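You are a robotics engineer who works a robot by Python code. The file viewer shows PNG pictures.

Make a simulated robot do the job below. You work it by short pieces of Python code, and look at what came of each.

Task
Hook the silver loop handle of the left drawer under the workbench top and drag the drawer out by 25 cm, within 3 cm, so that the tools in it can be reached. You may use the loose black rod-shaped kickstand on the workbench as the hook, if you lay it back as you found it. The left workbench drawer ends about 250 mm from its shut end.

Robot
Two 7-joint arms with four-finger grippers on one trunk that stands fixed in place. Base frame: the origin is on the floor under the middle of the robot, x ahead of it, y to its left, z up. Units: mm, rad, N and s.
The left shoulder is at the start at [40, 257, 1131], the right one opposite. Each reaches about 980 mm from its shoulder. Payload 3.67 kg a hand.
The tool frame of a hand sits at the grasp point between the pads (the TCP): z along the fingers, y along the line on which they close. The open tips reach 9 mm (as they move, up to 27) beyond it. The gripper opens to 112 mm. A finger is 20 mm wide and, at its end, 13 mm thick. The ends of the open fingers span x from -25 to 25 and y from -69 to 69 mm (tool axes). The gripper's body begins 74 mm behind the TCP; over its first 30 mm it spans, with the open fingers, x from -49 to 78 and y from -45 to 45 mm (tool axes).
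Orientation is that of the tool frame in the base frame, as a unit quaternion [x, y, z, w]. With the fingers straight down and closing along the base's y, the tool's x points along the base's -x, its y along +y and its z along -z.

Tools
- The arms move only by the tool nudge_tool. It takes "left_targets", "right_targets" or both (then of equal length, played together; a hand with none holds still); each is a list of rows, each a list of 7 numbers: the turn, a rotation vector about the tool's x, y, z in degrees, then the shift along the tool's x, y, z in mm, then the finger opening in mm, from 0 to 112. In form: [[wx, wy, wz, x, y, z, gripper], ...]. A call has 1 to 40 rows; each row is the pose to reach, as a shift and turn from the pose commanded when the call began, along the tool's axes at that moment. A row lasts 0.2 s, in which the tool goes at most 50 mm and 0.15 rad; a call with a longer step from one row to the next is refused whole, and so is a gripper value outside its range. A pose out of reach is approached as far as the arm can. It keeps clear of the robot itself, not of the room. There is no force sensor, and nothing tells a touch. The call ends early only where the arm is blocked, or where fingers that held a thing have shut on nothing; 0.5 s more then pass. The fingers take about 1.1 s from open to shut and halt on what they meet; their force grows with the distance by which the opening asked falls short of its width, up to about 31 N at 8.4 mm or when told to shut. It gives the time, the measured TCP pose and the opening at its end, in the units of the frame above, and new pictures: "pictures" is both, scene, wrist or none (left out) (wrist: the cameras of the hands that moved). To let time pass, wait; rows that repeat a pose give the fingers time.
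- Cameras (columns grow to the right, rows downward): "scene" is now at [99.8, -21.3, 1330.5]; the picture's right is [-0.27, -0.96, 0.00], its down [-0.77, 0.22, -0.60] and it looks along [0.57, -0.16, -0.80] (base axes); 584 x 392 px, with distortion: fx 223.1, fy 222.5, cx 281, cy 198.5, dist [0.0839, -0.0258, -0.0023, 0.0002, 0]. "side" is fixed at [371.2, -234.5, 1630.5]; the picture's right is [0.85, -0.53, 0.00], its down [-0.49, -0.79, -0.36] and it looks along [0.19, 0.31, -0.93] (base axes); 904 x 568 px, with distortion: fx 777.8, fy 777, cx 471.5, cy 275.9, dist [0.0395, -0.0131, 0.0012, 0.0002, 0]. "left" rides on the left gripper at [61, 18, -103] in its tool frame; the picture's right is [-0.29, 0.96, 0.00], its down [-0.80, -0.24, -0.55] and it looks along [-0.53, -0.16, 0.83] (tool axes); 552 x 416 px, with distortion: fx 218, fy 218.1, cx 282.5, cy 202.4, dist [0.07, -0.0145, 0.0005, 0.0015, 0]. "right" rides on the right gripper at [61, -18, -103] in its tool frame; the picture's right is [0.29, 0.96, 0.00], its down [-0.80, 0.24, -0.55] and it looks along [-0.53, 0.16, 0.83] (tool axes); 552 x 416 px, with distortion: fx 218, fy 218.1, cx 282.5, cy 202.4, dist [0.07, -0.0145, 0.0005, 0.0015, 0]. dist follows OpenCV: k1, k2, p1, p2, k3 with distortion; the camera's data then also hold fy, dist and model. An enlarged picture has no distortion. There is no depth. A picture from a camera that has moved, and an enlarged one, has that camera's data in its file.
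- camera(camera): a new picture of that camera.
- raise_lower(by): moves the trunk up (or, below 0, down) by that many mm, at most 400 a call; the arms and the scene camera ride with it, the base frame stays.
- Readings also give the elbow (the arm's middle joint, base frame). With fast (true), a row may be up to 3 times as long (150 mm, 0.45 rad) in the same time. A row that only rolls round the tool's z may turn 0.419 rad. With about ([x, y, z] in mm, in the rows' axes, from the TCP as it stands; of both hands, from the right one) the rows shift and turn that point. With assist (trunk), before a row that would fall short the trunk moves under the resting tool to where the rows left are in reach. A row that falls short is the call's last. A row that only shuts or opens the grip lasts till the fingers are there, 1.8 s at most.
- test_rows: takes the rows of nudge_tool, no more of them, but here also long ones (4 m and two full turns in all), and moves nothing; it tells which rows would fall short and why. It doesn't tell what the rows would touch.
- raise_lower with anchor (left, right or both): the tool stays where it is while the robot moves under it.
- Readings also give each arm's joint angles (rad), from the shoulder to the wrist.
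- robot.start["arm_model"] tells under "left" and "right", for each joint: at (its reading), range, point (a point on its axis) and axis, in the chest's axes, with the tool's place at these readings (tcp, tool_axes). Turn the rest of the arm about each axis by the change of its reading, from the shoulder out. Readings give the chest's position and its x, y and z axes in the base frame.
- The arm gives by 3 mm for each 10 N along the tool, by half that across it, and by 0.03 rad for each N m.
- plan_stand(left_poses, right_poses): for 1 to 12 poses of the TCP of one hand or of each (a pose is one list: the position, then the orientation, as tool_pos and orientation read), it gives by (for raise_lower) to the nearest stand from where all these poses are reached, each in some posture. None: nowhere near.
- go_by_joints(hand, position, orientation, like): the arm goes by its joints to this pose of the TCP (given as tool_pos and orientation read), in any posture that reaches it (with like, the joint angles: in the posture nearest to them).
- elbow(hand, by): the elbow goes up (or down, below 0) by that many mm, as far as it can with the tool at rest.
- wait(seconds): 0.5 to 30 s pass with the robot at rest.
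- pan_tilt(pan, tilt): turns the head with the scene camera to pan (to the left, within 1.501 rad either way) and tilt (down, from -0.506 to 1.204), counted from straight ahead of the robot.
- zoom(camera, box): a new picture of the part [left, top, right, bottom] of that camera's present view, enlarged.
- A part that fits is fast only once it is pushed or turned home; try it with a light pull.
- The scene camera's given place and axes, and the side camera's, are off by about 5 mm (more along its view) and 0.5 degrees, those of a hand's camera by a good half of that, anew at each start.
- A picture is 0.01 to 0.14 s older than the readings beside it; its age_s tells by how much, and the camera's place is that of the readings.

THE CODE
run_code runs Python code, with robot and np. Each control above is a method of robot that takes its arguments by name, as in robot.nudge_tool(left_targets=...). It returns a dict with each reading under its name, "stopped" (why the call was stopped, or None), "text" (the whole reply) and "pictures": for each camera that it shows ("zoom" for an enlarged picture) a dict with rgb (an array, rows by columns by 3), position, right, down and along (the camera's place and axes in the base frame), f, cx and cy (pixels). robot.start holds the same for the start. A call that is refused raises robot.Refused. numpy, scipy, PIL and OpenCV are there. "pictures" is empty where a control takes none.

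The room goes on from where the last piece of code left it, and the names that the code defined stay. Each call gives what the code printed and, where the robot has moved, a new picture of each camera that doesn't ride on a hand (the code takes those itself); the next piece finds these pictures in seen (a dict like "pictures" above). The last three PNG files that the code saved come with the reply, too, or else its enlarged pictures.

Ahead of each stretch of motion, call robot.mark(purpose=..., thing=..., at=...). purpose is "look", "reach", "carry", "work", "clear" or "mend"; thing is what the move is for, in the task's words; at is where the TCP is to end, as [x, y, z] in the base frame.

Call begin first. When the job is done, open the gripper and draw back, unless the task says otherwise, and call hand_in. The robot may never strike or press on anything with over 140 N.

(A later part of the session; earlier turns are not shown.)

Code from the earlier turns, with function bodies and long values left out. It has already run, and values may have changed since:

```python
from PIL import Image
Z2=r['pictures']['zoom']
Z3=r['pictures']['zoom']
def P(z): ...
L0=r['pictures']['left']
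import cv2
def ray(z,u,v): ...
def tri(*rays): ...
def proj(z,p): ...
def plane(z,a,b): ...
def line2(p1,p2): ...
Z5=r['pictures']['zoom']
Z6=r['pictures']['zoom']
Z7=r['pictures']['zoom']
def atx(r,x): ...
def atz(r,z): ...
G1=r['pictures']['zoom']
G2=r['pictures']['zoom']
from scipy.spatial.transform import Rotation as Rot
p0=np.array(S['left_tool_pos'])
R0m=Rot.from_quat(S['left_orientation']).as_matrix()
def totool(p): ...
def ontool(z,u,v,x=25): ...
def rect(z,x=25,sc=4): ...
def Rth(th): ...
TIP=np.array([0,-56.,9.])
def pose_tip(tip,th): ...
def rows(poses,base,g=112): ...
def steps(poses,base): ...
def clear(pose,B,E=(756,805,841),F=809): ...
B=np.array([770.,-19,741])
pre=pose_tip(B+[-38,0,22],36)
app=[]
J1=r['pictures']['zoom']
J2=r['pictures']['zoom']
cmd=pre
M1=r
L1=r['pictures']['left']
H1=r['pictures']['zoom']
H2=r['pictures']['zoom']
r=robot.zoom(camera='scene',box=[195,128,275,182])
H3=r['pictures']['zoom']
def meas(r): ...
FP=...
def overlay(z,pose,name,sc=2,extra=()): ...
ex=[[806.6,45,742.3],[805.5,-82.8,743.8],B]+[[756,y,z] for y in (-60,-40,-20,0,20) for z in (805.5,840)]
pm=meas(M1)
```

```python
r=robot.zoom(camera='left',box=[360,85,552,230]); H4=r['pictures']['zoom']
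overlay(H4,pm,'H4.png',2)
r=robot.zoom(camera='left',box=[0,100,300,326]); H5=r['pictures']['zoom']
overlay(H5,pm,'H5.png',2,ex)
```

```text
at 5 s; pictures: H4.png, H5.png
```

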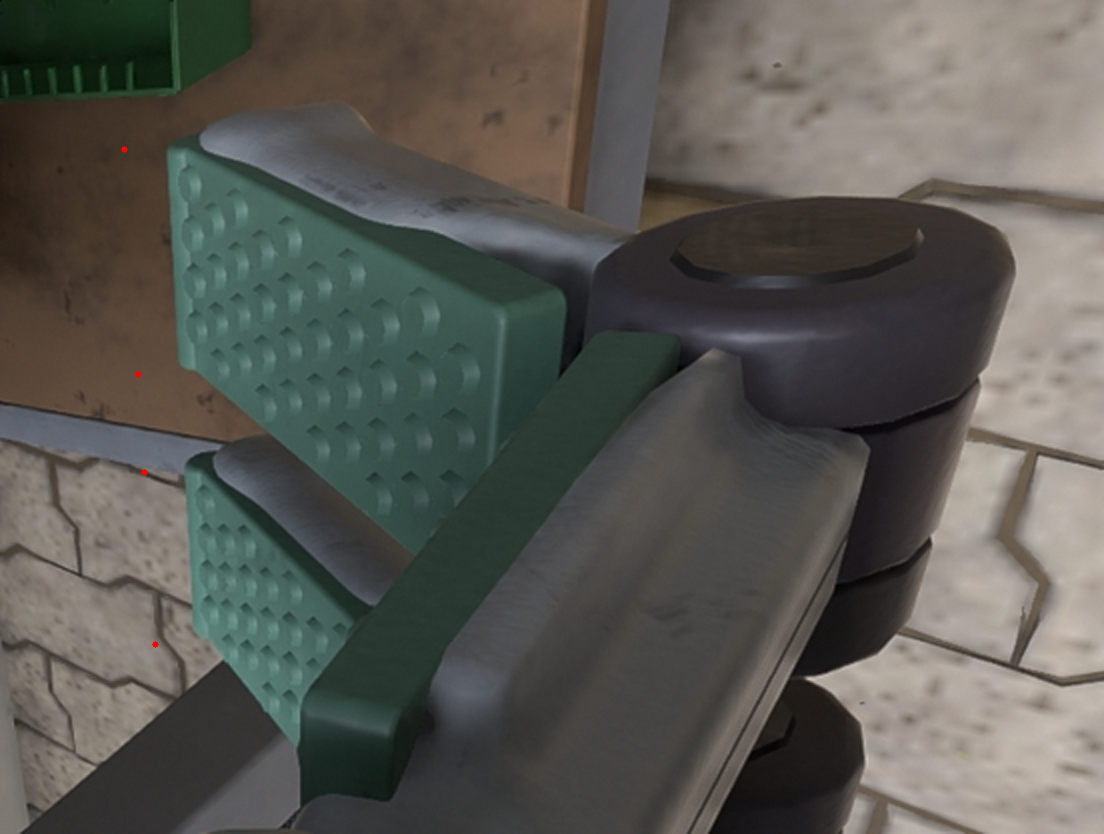

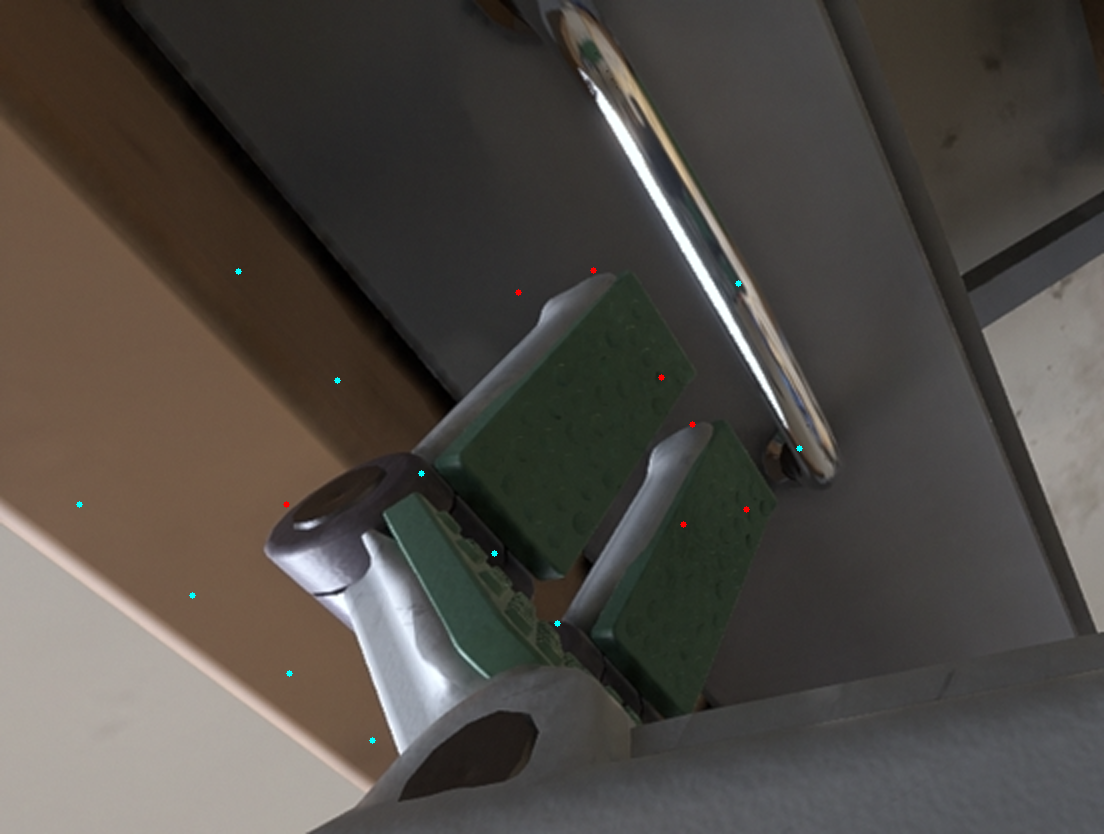

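```python
from scipy.optimize import least_squares
h=lambda u,v:((u+.5)/2-.5,(v+.5)/2-.5)
pose0=(p0,R0m)
def adj(z,e,pose=None,dp=None):
    z2=dict(z);Rb=np.eye(3) if pose is None else pose[1]
    dR=Rot.from_rotvec(Rb@e[3:6]).as_matrix()
    z2['position']=z['position']+Rb@e[:3]+(0 if dp is None else dp)
    for k in ('right','down','along'): z2[k]=dR@z[k]
    return z2
def unpack(x):
    return dict(sc=x[0:6],sd=x[6:12],hc=x[12:18],mL=x[18:21],mR=x[21:24],mid=x[24:27],E1=x[27:29],E2=x[29:31],d0=x[31:34],kn=x[34:36],sc1=x[36:39])
def res(x):
    u=unpack(x);o=[]
    sc=lambda z:adj(z,u['sc']);sd=lambda z:adj(z,u['sd']);h1=lambda z:adj(z,u['hc'],pm);h0=lambda z:adj(z,u['hc'],pose0,u['d0']);sc1=lambda z:adj(z,u['sc'],None,u['sc1'])
    def pt(z,p,uv,s):
        d=np.linalg.norm(p-z['position']);o.extend((proj(z,p)-uv)*d/z['f']/s)
    def ln(z,E,uvs,s):
        for uv in uvs:
            oo,d=ray(z,*uv);n=np.cross(d,[0,1,0]);n/=np.linalg.norm(n);o.append(n@(np.array([E[0],0,E[1]])-oo)/s)
    T=lambda f:pm[0]+pm[1]@np.array(f,float);T0=lambda f:p0+u['d0']+R0m@np.array(f,float)
    for f,uv in zip(FP[:4],[(568,477),(640,596),(674,650),(733,745)]): pt(h1(H1),T(f),h(*uv),.6)
    for f,uv in zip(FP[7:],[(167,147),(181,368),(186,462),(196,634)]): pt(h1(H4),T(f),h(*uv),.6)
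    ky,kz=u['kn']
    pt(h1(H1),T([25,ky,kz]),h(229,738),1)
    pt(sd(H2),T([25,ky,kz]),(402,415),.8);pt(sd(H2),T([-5,ky,kz]),(325,316),.8)
    pt(sd(H2),T([25,-69,9]),(503,383),1.2);pt(sd(H2),T([-25,-69,9]),(380,218),1.2)
    pt(sc1(H3),T([-15,ky,kz]),h(481,405),1);pt(sc1(H3),T([15,ky,kz]),h(606,381),1)
    pt(sc(G1),T0([25,ky,kz]),(405,246),1);pt(sd(G2),T0([25,ky,kz]),(494,489),1)
    pt(sc(Z6),u['mL'],(108,167),1);pt(sc(Z6),u['mR'],(462,100),1);pt(sc(Z6),u['mid'],(306,206),1)
    pt(sc1(H3),u['mL'],h(292,335),1);pt(sc1(H3),u['mR'],h(766,246),1)
    pt(h0(Z5),u['mL'],(338,241),1);pt(h0(Z5),u['mR'],(60,298),1.5);pt(h0(Z5),u['mid'],(160,205),2)
    pt(sd(Z7),u['mid'],(353,310),.8)
    pt(h1(H1),u['mR'],h(441,138),.8);pt(h1(H1),u['mL'],h(750,690),1.5);pt(h1(H1),u['mid'],h(680,500),1)
    o.append((u['mid'][2]-(u['mL'][2]+u['mR'][2])/2)/.5)
    ln(sc(Z6),u['E1'],[(0,132),(584,28)],1);ln(sd(Z7),u['E1'],[(200,0),(645,571)],1);ln(h0(Z5),u['E1'],[(45,337),(552,231)],1);ln(h1(H5),u['E1'],[h(0,118),h(345,462)],1)
    ln(sc(Z3),u['E2'],[(0,112),(584,11)],1.5);ln(sd(Z2),u['E2'],[(280,0),(733,571)],1.5);ln(h1(H5),u['E2'],[h(0,520),h(365,790)],1)
    for k,a,b in (('sc',5,.5),('sd',5,.5),('hc',3,.3)): o.extend(u[k][:3]/a);o.extend(np.degrees(u[k][3:])/b)
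    o.extend(u['d0']/1.5);o.extend(u['sc1']/1.5);o.extend((u['kn']-[-69,-38.5])/2)
    return np.array(o)
x0=np.r_[np.zeros(18),806.6,45,742.3,805.5,-82.8,743.8,B,756,805.5,757,840,0,0,0,-69,-38.5,0,0,0]
sol=least_squares(res,x0);U=unpack(sol.x);print(U,np.sqrt(np.mean(sol.fun**2)),np.abs(sol.fun).max())
print(unpack(np.sqrt(np.diag(np.linalg.inv(sol.jac.T@sol.jac)))))
print('meas-cmd',pm[0]-cmd[0],np.degrees(Rot.from_matrix(pm[1]@cmd[1].T).as_rotvec()))
print('cam in tool',pm[1].T@(H1['position']-pm[0]),R0m.T@(L0['position']-p0))
```

```text
{'sc': array([-2.942,  0.915,  0.075, -0.001, -0.006, -0.004]), 'sd': array([ 1.246,  0.969, -3.518,  0.   ,  0.003, -0.004]), 'hc': array([ 1.944, -4.338, -1.757, -0.001, -0.003,  0.003]), 'mL': array([803.233,  41.864, 749.797]), 'mR': array([804.666, -85.726, 748.953]), 'mid': array([764.31 , -21.823, 749.223]), 'E1': array([749.642, 815.384]), 'E2': array([750.844, 848.539]), 'd0': array([0.806, 0.476, 1.702]), 'kn': array([-70.035, -38.243]), 'sc1': array([-0.324, -0.235, -0.375])} 0.44051077435804975 1.4460559141956046
{'sc': array([3.684, 3.001, 3.333, 0.004, 0.003, 0.004]), 'sd': array([3.432, 3.973, 3.871, 0.004, 0.004, 0.004]), 'hc': array([0.448, 0.597, 0.433, 0.004, 0.003, 0.003]), 'mL': array([1.658, 0.836, 1.139]), 'mR': array([1.784, 0.582, 0.791]), 'mid': array([1.12 , 0.649, 0.741]), 'E1': array([0.923, 0.704]), 'E2': array([1.044, 0.814]), 'd0': array([1.034, 0.943, 1.12 ]), 'kn': array([0.617, 0.697]), 'sc1': array([1.205, 0.653, 1.066])}
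meas-cmd [-1.503 -0.4    1.815] [-0.035 -0.253 -0.109]
cam in tool [  58.908   20.519 -102.391] [  61.612   17.9   -102.754]
at 5 s; pictures: none, as the robot has not moved
```

```python
from scipy.interpolate import CubicSpline
off=pm[0]-cmd[0]
B=U['mid']-off;E=(U['E1'][0]-off[0],U['E1'][1]-off[2],U['E2'][1]-off[2]+2);F=B[0]+41
tip0=cmd[0]+cmd[1]@TIP-B
K=np.array([[tip0[0],tip0[1],tip0[2],36],[-15,1,17,36],[1,0,15,37],[11.5,0,7.5,42.5],[16.5,0,-2,51],[18,0,-12,60]])
cs=CubicSpline(np.linspace(0,1,len(K)),K)
N=13;hk=[]
for i in range(1,N+1):
    u=i/N;k=cs(3*u*u-2*u**3);hk.append(pose_tip(B+k[:3],k[3]));print(k,hk[-1][0],clear(hk[-1],B,E,F))
print(steps(hk,cmd))
pull=[(hk[-1][0]+[-257*i/12,0,0],hk[-1][1]) for i in range(1,13)]
print(robot.test_rows(left_targets=rows(hk+pull,cmd))['text'])
```

```text
[-32.201   2.313  15.751  36.079] [693.36  -19.11  723.199] [29.3 38.1 65.5]
[-27.713   1.988  16.185  36.181] [697.777 -19.435 723.705] [25.9 35.  61. ]
[-20.947   1.466  16.737  36.121] [704.585 -19.957 724.215] [20.8 30.6 54.3]
[-12.712   0.825  17.012  35.972] [712.923 -20.598 724.385] [15.2 22.8 46.1]
[-4.076  0.235 16.32  36.238] [721.374 -21.188 723.88 ] [10.8 15.  37.4]
[ 3.728 -0.062 13.801 37.78 ] [728.12  -21.485 722.462] [ 8.3  9.2 29.3]
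[ 9.77  -0.032  9.386 40.993] [732.056 -21.455 720.429] [ 7.5  8.1 22.7]
[13.796  0.023  4.269 45.266] [733.493 -21.4   718.656] [ 6.8 10.8 18. ]
[16.102  0.008 -0.736 49.826] [733.32  -21.415 717.422] [ 5.8 12.7 15. ]
[17.256 -0.018 -5.215 53.98 ] [732.483 -21.441 716.54 ] [ 4.9 13.8 13.2]
[17.759 -0.023 -8.796 57.226] [731.614 -21.446 715.865] [ 4.2 14.5 12.3]
[ 17.951  -0.009 -11.153  59.283] [731.024 -21.432 715.387] [ 3.8 14.8 11.9]
[ 18.   0. -12.  60.] [730.816 -21.423 715.202] [ 3.6 14.9 11.7]
(np.float64(8.486543268957425), 0.07957986692776153)
every row is in reach
at 5 s; pictures: scene, side
```

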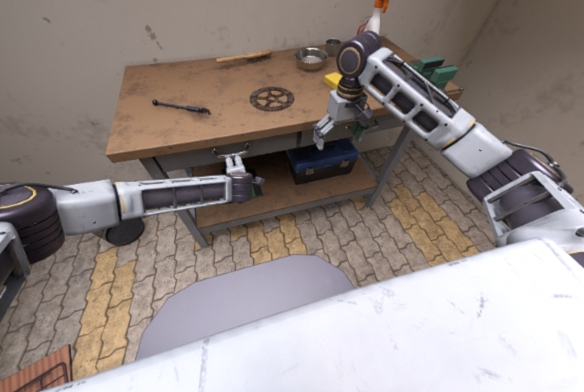

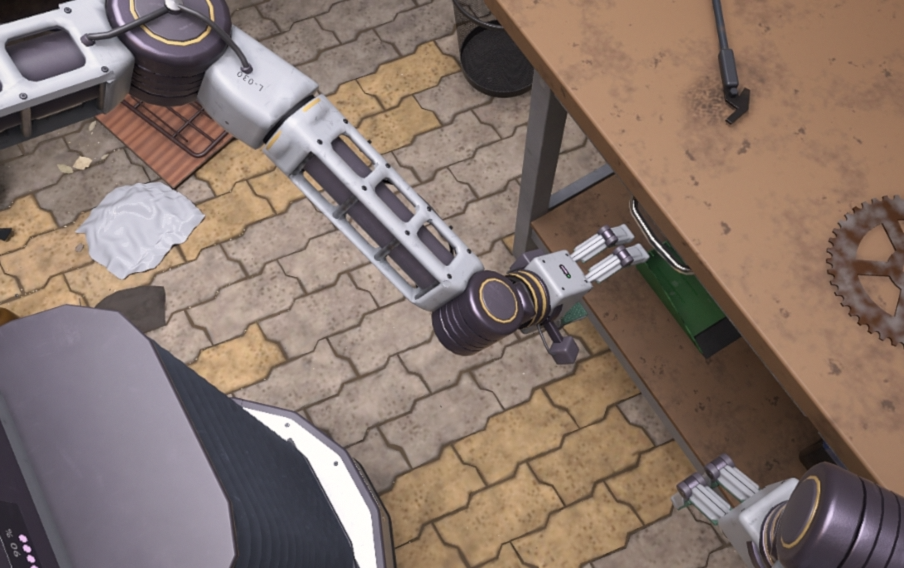

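```python
K=np.array([[tip0[0],tip0[1],tip0[2],36],[-15,1,17,36],[1,0,15,37],[12.5,0,7.5,42.5],[18.5,0,-2,51],[20.5,0,-12,60]])
cs=CubicSpline(np.linspace(0,1,len(K)),K)
N=12;hk=[]
for i in range(1,N+1):
    u=i/N;k=cs(3*u*u-2*u**3);hk.append(pose_tip(B+k[:3],k[3]))
print(np.min([clear(a,B,E,F) for a in hk],0))
robot.mark(purpose='reach',thing='silver loop handle of the left drawer',at=[round(float(v)) for v in hk[-1][0]])
r=robot.nudge_tool(left_targets=rows(hk,cmd),pictures='wrist');print(r['text']);cmd=hk[-1];M2=r
L2=r['pictures']['left']
Image.fromarray(L2['rgb']).resize((1104,832),Image.BICUBIC).save('L2.png')
print(cmd[0],Rot.from_matrix(cmd[1]).as_quat())
r=robot.zoom(camera='side',box=[550,180,730,294]); H6=r['pictures']['zoom'];Image.fromarray(H6['rgb']).save('H6.png')
```

```text
[5.8 8.  9.2]
t: 7.9
left_tool_pos: [734.1, -22.7, 715.9]
left_orientation: [0.683, -0.682, 0.183, -0.186]
left_finger_gap: 112.2
left_joint angles: [1.365, 0.138, -1.834, 1.087, -2.159, 0.979, -0.333]
left_elbow: [383.5, 274.7, 1052.6]
right_tool_pos: [585.9, -339.1, 890.8]
right_orientation: [0.0, 1.0, 0.0, 0.0]
right_finger_gap: 112.0
right_joint angles: [0.878, 0.88, -0.689, 1.696, 1.168, -1.904, 0.555]
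right_elbow: [241.3, -516.0, 996.2]
left joints allow a turn about the tool's z of: [2.793, -3.665]
trunk travel left (down, up): [-252.0, 262.0]
chest position: [6.8, -1.2, 1128.8]
chest axes: [[1.0, 0.0, -0.0053], [0.0, 1.0, 0.0016], [0.0053, -0.0016, 1.0]]
head pan, tilt: [-0.272, 0.929]
[733.316 -21.423 715.202] [ 0.683 -0.683  0.183 -0.183]
at 8 s; pictures: scene, side, L2.png, H6.png
```

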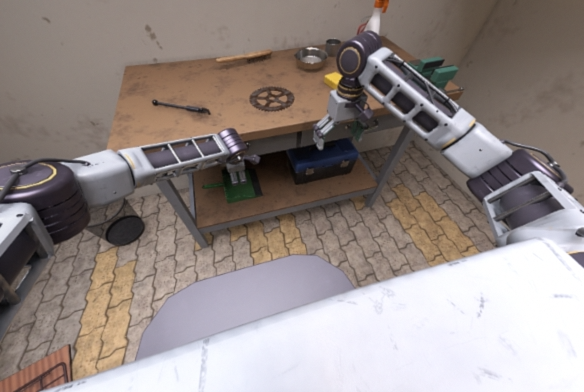

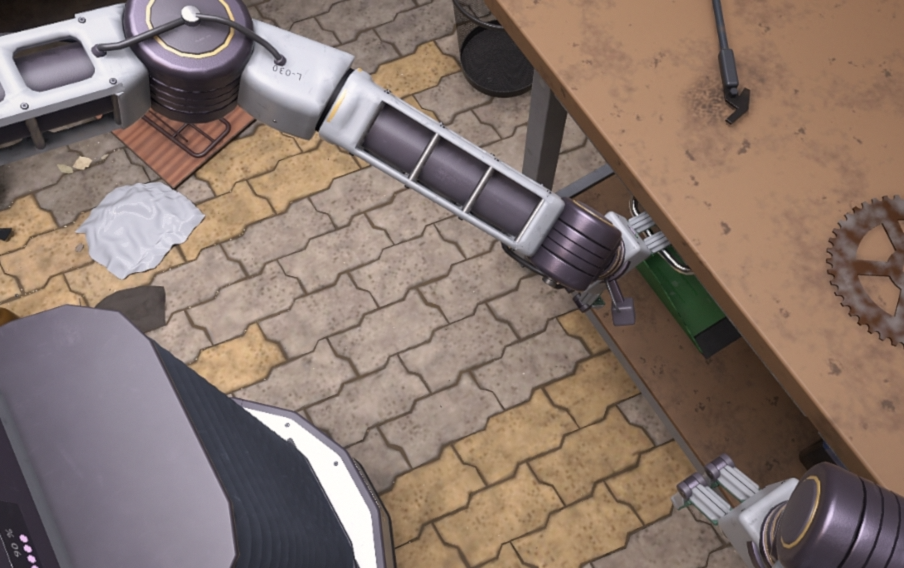

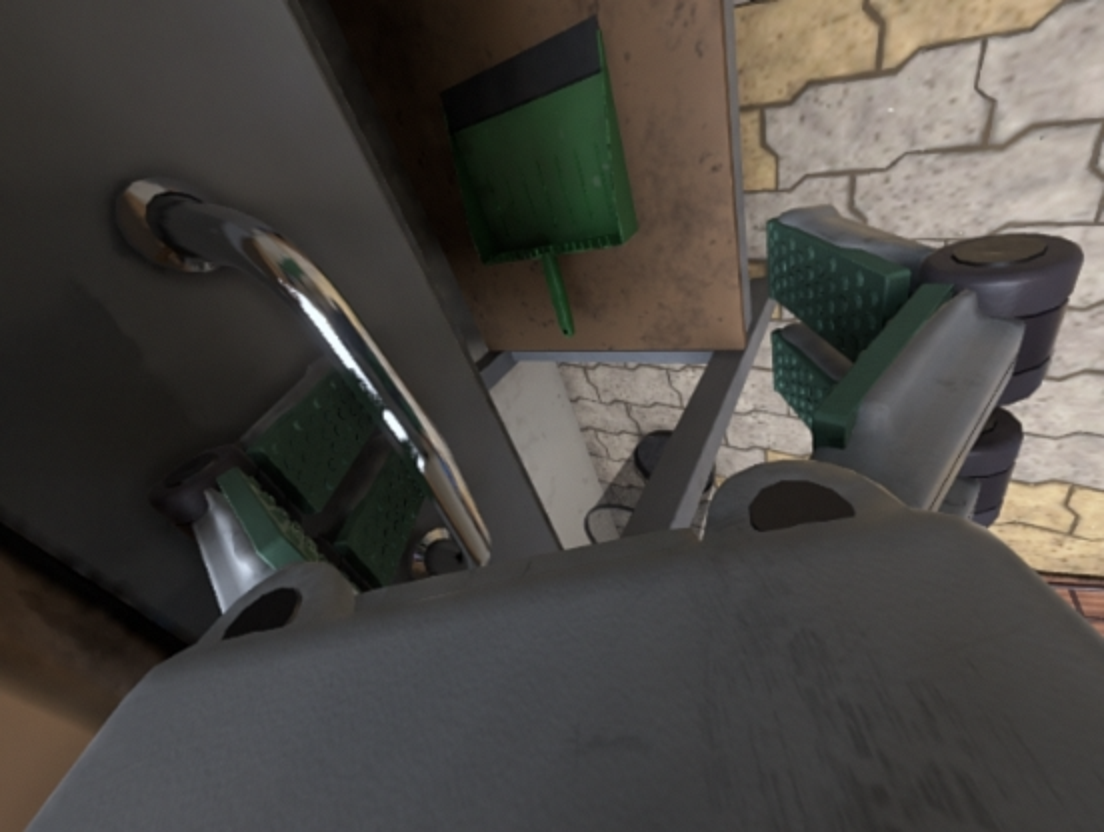

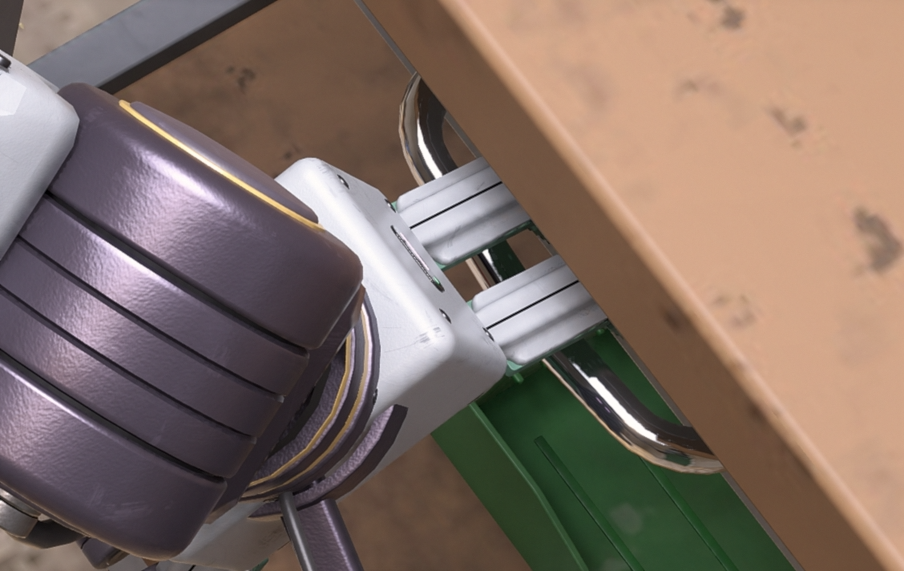

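```python
r=robot.zoom(camera='left',box=[40,75,330,295]); H7=r['pictures']['zoom']
# calibrated hand camera in the tool frame
c=adj(H1,U['hc'],pm)
CT=dict(position=pm[1].T@(c['position']-pm[0]),**{k:pm[1].T@c[k] for k in ('right','down','along')})
def intool(z): z2=dict(z);z2.update(CT);return z2
pm2=meas(M2)
T7=intool(H7)
im=cv2.resize(H7['rgb'],None,fx=2,fy=2,interpolation=cv2.INTER_CUBIC);im=(255*(im/255.)**.6).astype('u1')
for p,cl in [(f,(255,0,0)) for f in FP]+[(pm2[1].T@(U[k]-pm2[0]),(0,255,255)) for k in ('mL','mR','mid')]:
    u=(proj(T7,p)+.5)*2-.5;cv2.circle(im,(int(u[0]),int(u[1])),4,cl,-1)
Image.fromarray(im).save('H7.png')
print(pm2[1].T@(U['mid']-pm2[0]))
```

```text
[ -0.926 -42.885 -13.559]
at 8 s; pictures: H7.png
```

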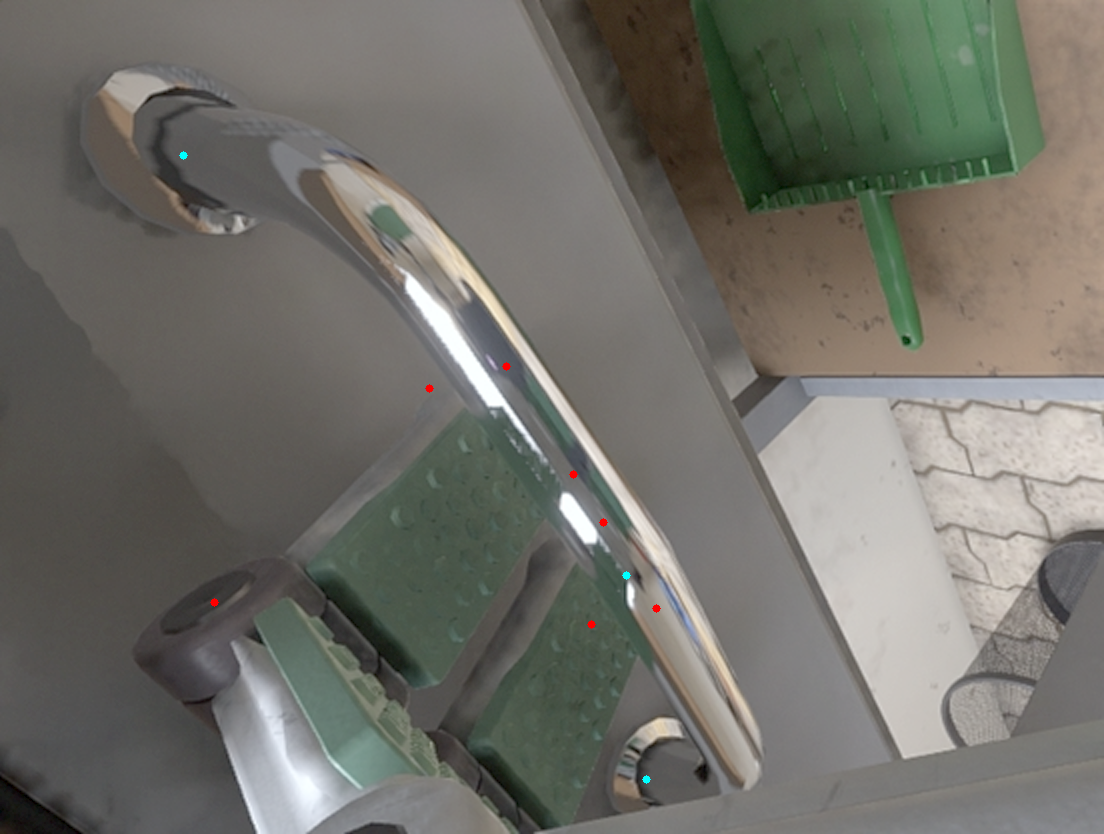

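```python
N=22;D=257
pull=[(cmd[0]+np.array([-D*(3*(i/N)**2-2*(i/N)**3),0,0]),cmd[1]) for i in range(1,N+1)]
t=robot.test_rows(left_targets=rows(pull,cmd))['text'];print(t)
assert 'every row is in reach' in t
robot.mark(purpose='work',thing='left drawer, by its silver loop handle',at=[round(float(v)) for v in pull[-1][0]])
r=robot.nudge_tool(left_targets=rows(pull,cmd),pictures='wrist');print(r['text'],r['stopped']);cmd=pull[-1];M3=r
L3=r['pictures']['left']
Image.fromarray(L3['rgb']).resize((1104,832),Image.BICUBIC).save('L3.png')
print(cmd[0])
```

```text
every row is in reach
t: 12.5
left_tool_pos: [479.2, -20.3, 718.8]
left_orientation: [0.682, -0.682, 0.184, -0.188]
left_finger_gap: 112.2
left_joint angles: [1.356, 0.374, -1.932, 1.946, -2.482, 1.347, 0.248]
left_elbow: [368.3, 356.6, 1046.1]
right_tool_pos: [585.5, -338.5, 890.8]
right_orientation: [0.0, 1.0, 0.0, 0.0]
right_finger_gap: 112.0
right_joint angles: [0.878, 0.878, -0.689, 1.696, 1.168, -1.904, 0.555]
right_elbow: [241.3, -516.0, 996.2]
left joints allow a turn about the tool's z of: [3.84, -3.142]
trunk travel left (down, up): [-252.0, 262.0]
chest position: [6.1, -0.9, 1128.8]
chest axes: [[1.0, 0.0, -0.0047], [0.0, 1.0, 0.0013], [0.0047, -0.0013, 1.0]]
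head pan, tilt: [-0.272, 0.929] None
[476.316 -21.423 715.202]
at 13 s; pictures: scene, side, L3.png
```

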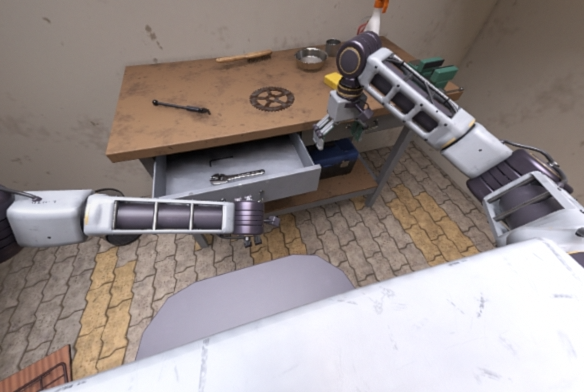

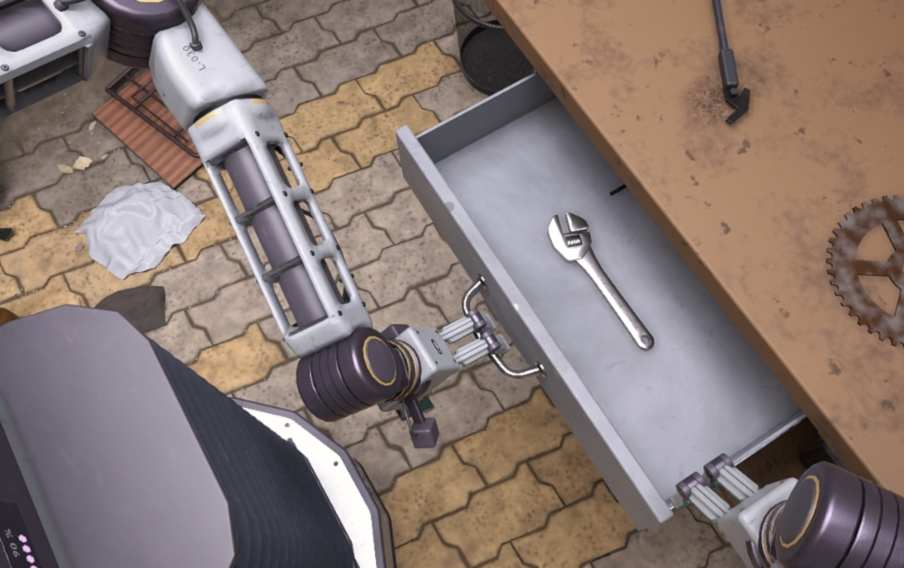

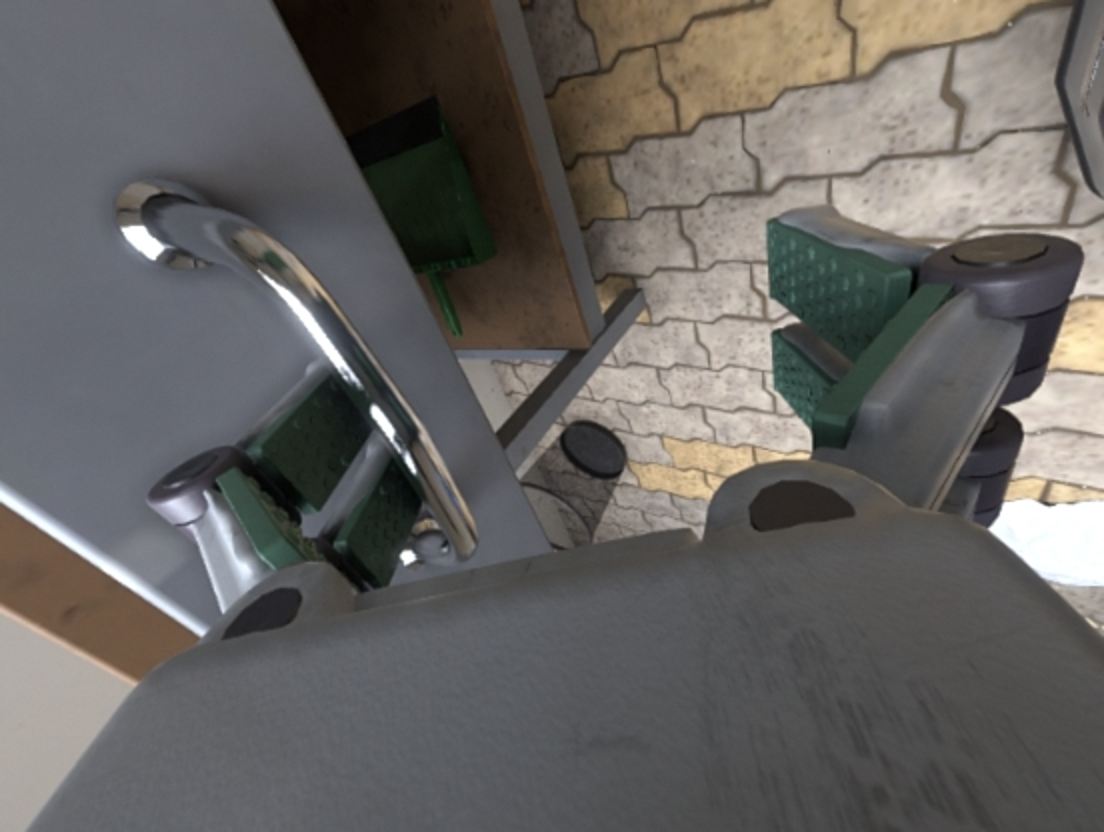

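```python
r=robot.zoom(camera='side',box=[410,265,600,385]); H8=r['pictures']['zoom']
r=robot.zoom(camera='scene',box=[140,110,340,244]); H9=r['pictures']['zoom']
z=adj(H8,U['sd'])
for d in (240,245,250,255):
    print(d,[proj(z,U[k]-[d,0,0]) for k in ('mL','mR','mid')])
```

```text
240 [array([364.389,  69.184]), array([650.181, 482.325]), array([369.55, 352.69])]
245 [array([347.743,  78.967]), array([633.129, 492.957]), array([352.427, 363.051])]
250 [array([331.063,  88.77 ]), array([616.041, 503.612]), array([335.269, 373.433])]
255 [array([314.349,  98.593]), array([598.918, 514.289]), array([318.074, 383.837])]
at 13 s; pictures: 035_zoom.png, 036_zoom.png
```

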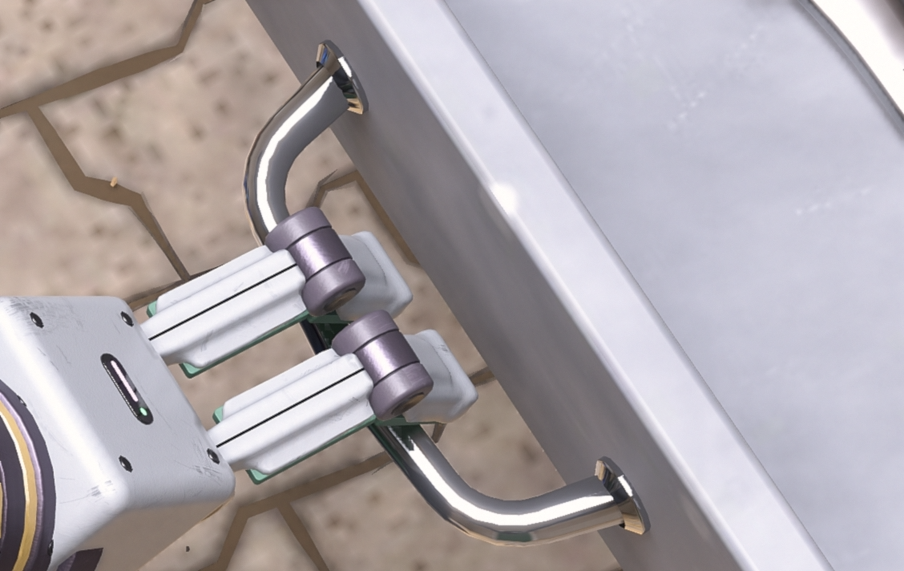

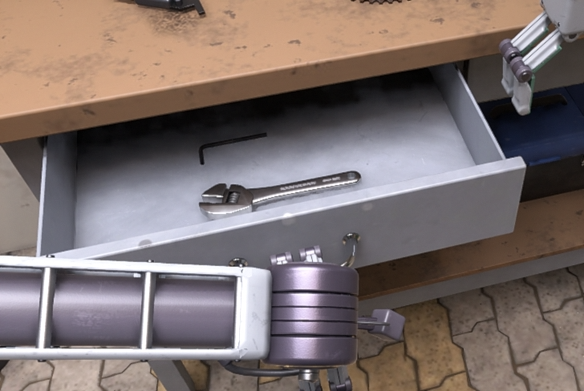

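```python
N=10;a=cmd[0];c=a+[4,0,85];e=a+[-45,25,120]
outp=[]
for i in range(1,N+1):
    u=i/N;s=3*u*u-2*u**3
    outp.append(((1-s)**2*a+2*s*(1-s)*c+s*s*e,cmd[1]))
print([clear(o,B-[249,0,0],E,F-249).tolist() for o in outp],steps(outp,cmd))
t=robot.test_rows(left_targets=rows(outp,cmd))['text'];print(t)
assert 'every row is in reach' in t
robot.mark(purpose='clear',thing='silver loop handle of the left drawer',at=[round(float(v)) for v in e])
r=robot.nudge_tool(left_targets=rows(outp,cmd));print(r['text'],r['stopped']);cmd=outp[-1]
r=robot.zoom(camera='side',box=[410,265,600,385]); H10=r['pictures']['zoom']
r=robot.zoom(camera='scene',box=[140,110,340,244]); H11=r['pictures']['zoom']
```

```text
[[1.4, 220.8, 17.1], [7.6, 217.3, 17.0], [19.3, 214.6, 18.0], [36.6, 215.1, 21.0], [54.6, 219.8, 26.5], [71.3, 227.6, 34.3], [85.6, 236.9, 43.5], [96.8, 246.0, 52.6], [104.1, 253.1, 59.5], [106.8, 255.9, 62.2]] (np.float64(19.8921130509493), 0.0)
every row is in reach
t: 15.0
left_tool_pos: [429.0, 5.7, 835.4]
left_orientation: [0.683, -0.682, 0.182, -0.186]
left_finger_gap: 112.2
left_joint angles: [1.496, 0.499, -1.798, 2.25, -2.309, 1.536, 0.258]
left_elbow: [361.2, 393.2, 1099.2]
right_tool_pos: [585.6, -338.6, 890.7]
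right_orientation: [0.0, 1.0, 0.0, 0.0]
right_finger_gap: 112.0
right_joint angles: [0.878, 0.878, -0.689, 1.695, 1.166, -1.904, 0.555]
right_elbow: [241.3, -516.0, 996.2]
left joints allow a turn about the tool's z of: [3.84, -3.316]
trunk travel left (down, up): [-252.0, 262.0]
chest position: [5.9, -0.7, 1128.8]
chest axes: [[1.0, 0.0, -0.0045], [0.0, 1.0, 0.0012], [0.0045, -0.0012, 1.0]]
head pan, tilt: [-0.272, 0.929] None
at 15 s; pictures: scene, side, 039_zoom.png, 040_zoom.png
```

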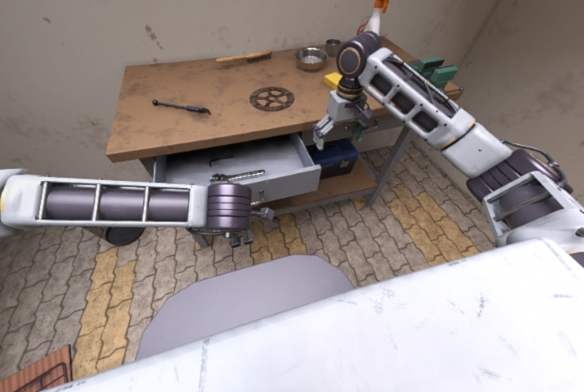

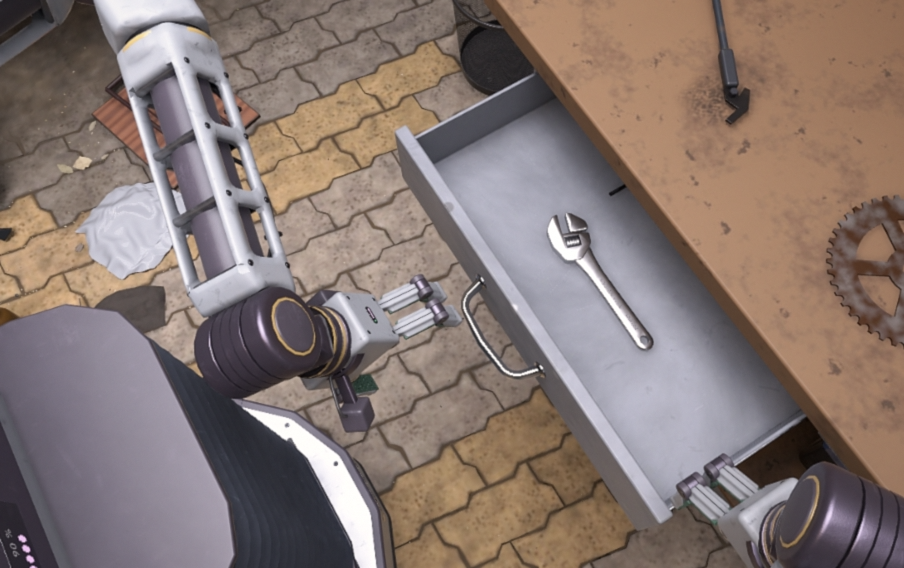

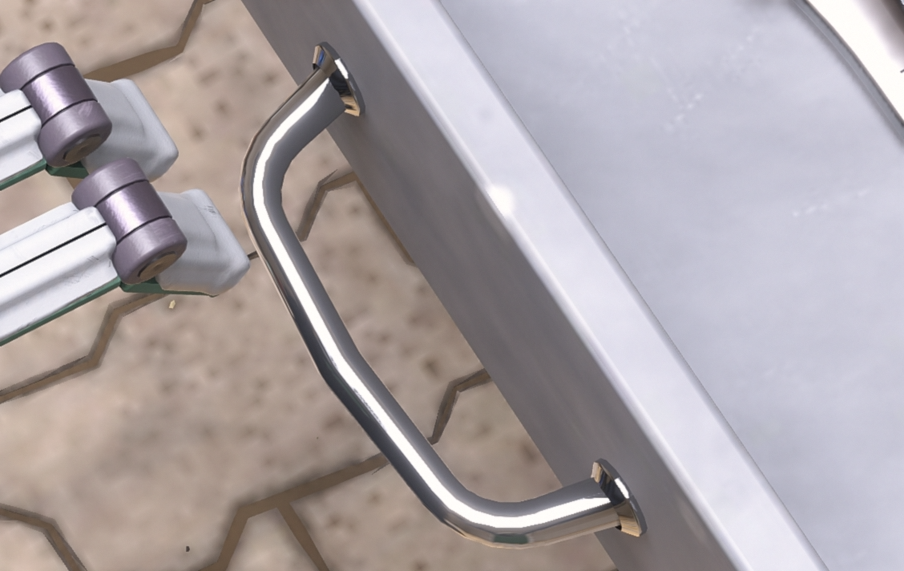

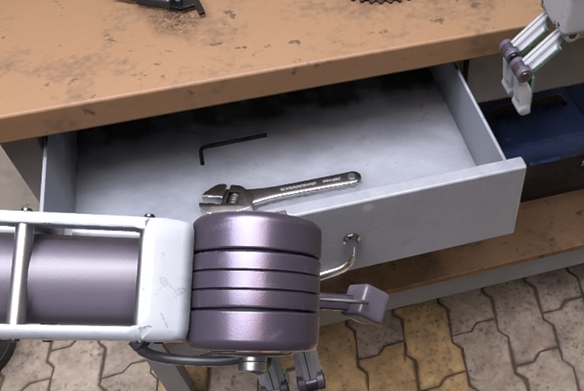

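```python
q=atz(ray(adj(H10,U['sd']),337,372),U['mid'][2]);print('travel side',U['mid']-q)
q=atz(ray(adj(H11,U['sc']),351,240),U['mR'][2]);print('travel scene',U['mR']-q)
print('drawer top right corner',tri(ray(adj(H11,U['sc']),526,165),ray(adj(seen['side'],U['sd']),662,521)),'right fingertips z',890.7-9)
```

```text
travel side [249.47   -0.049   0.   ]
travel scene [247.211  -0.931   0.   ]
drawer top right corner (array([ 560.132, -287.762,  809.408]), [0.2, 0.2]) right fingertips z 881.7
at 15 s; pictures: none, as the robot has not moved
```

Request:
hand_in()

```text
Handed in.
```

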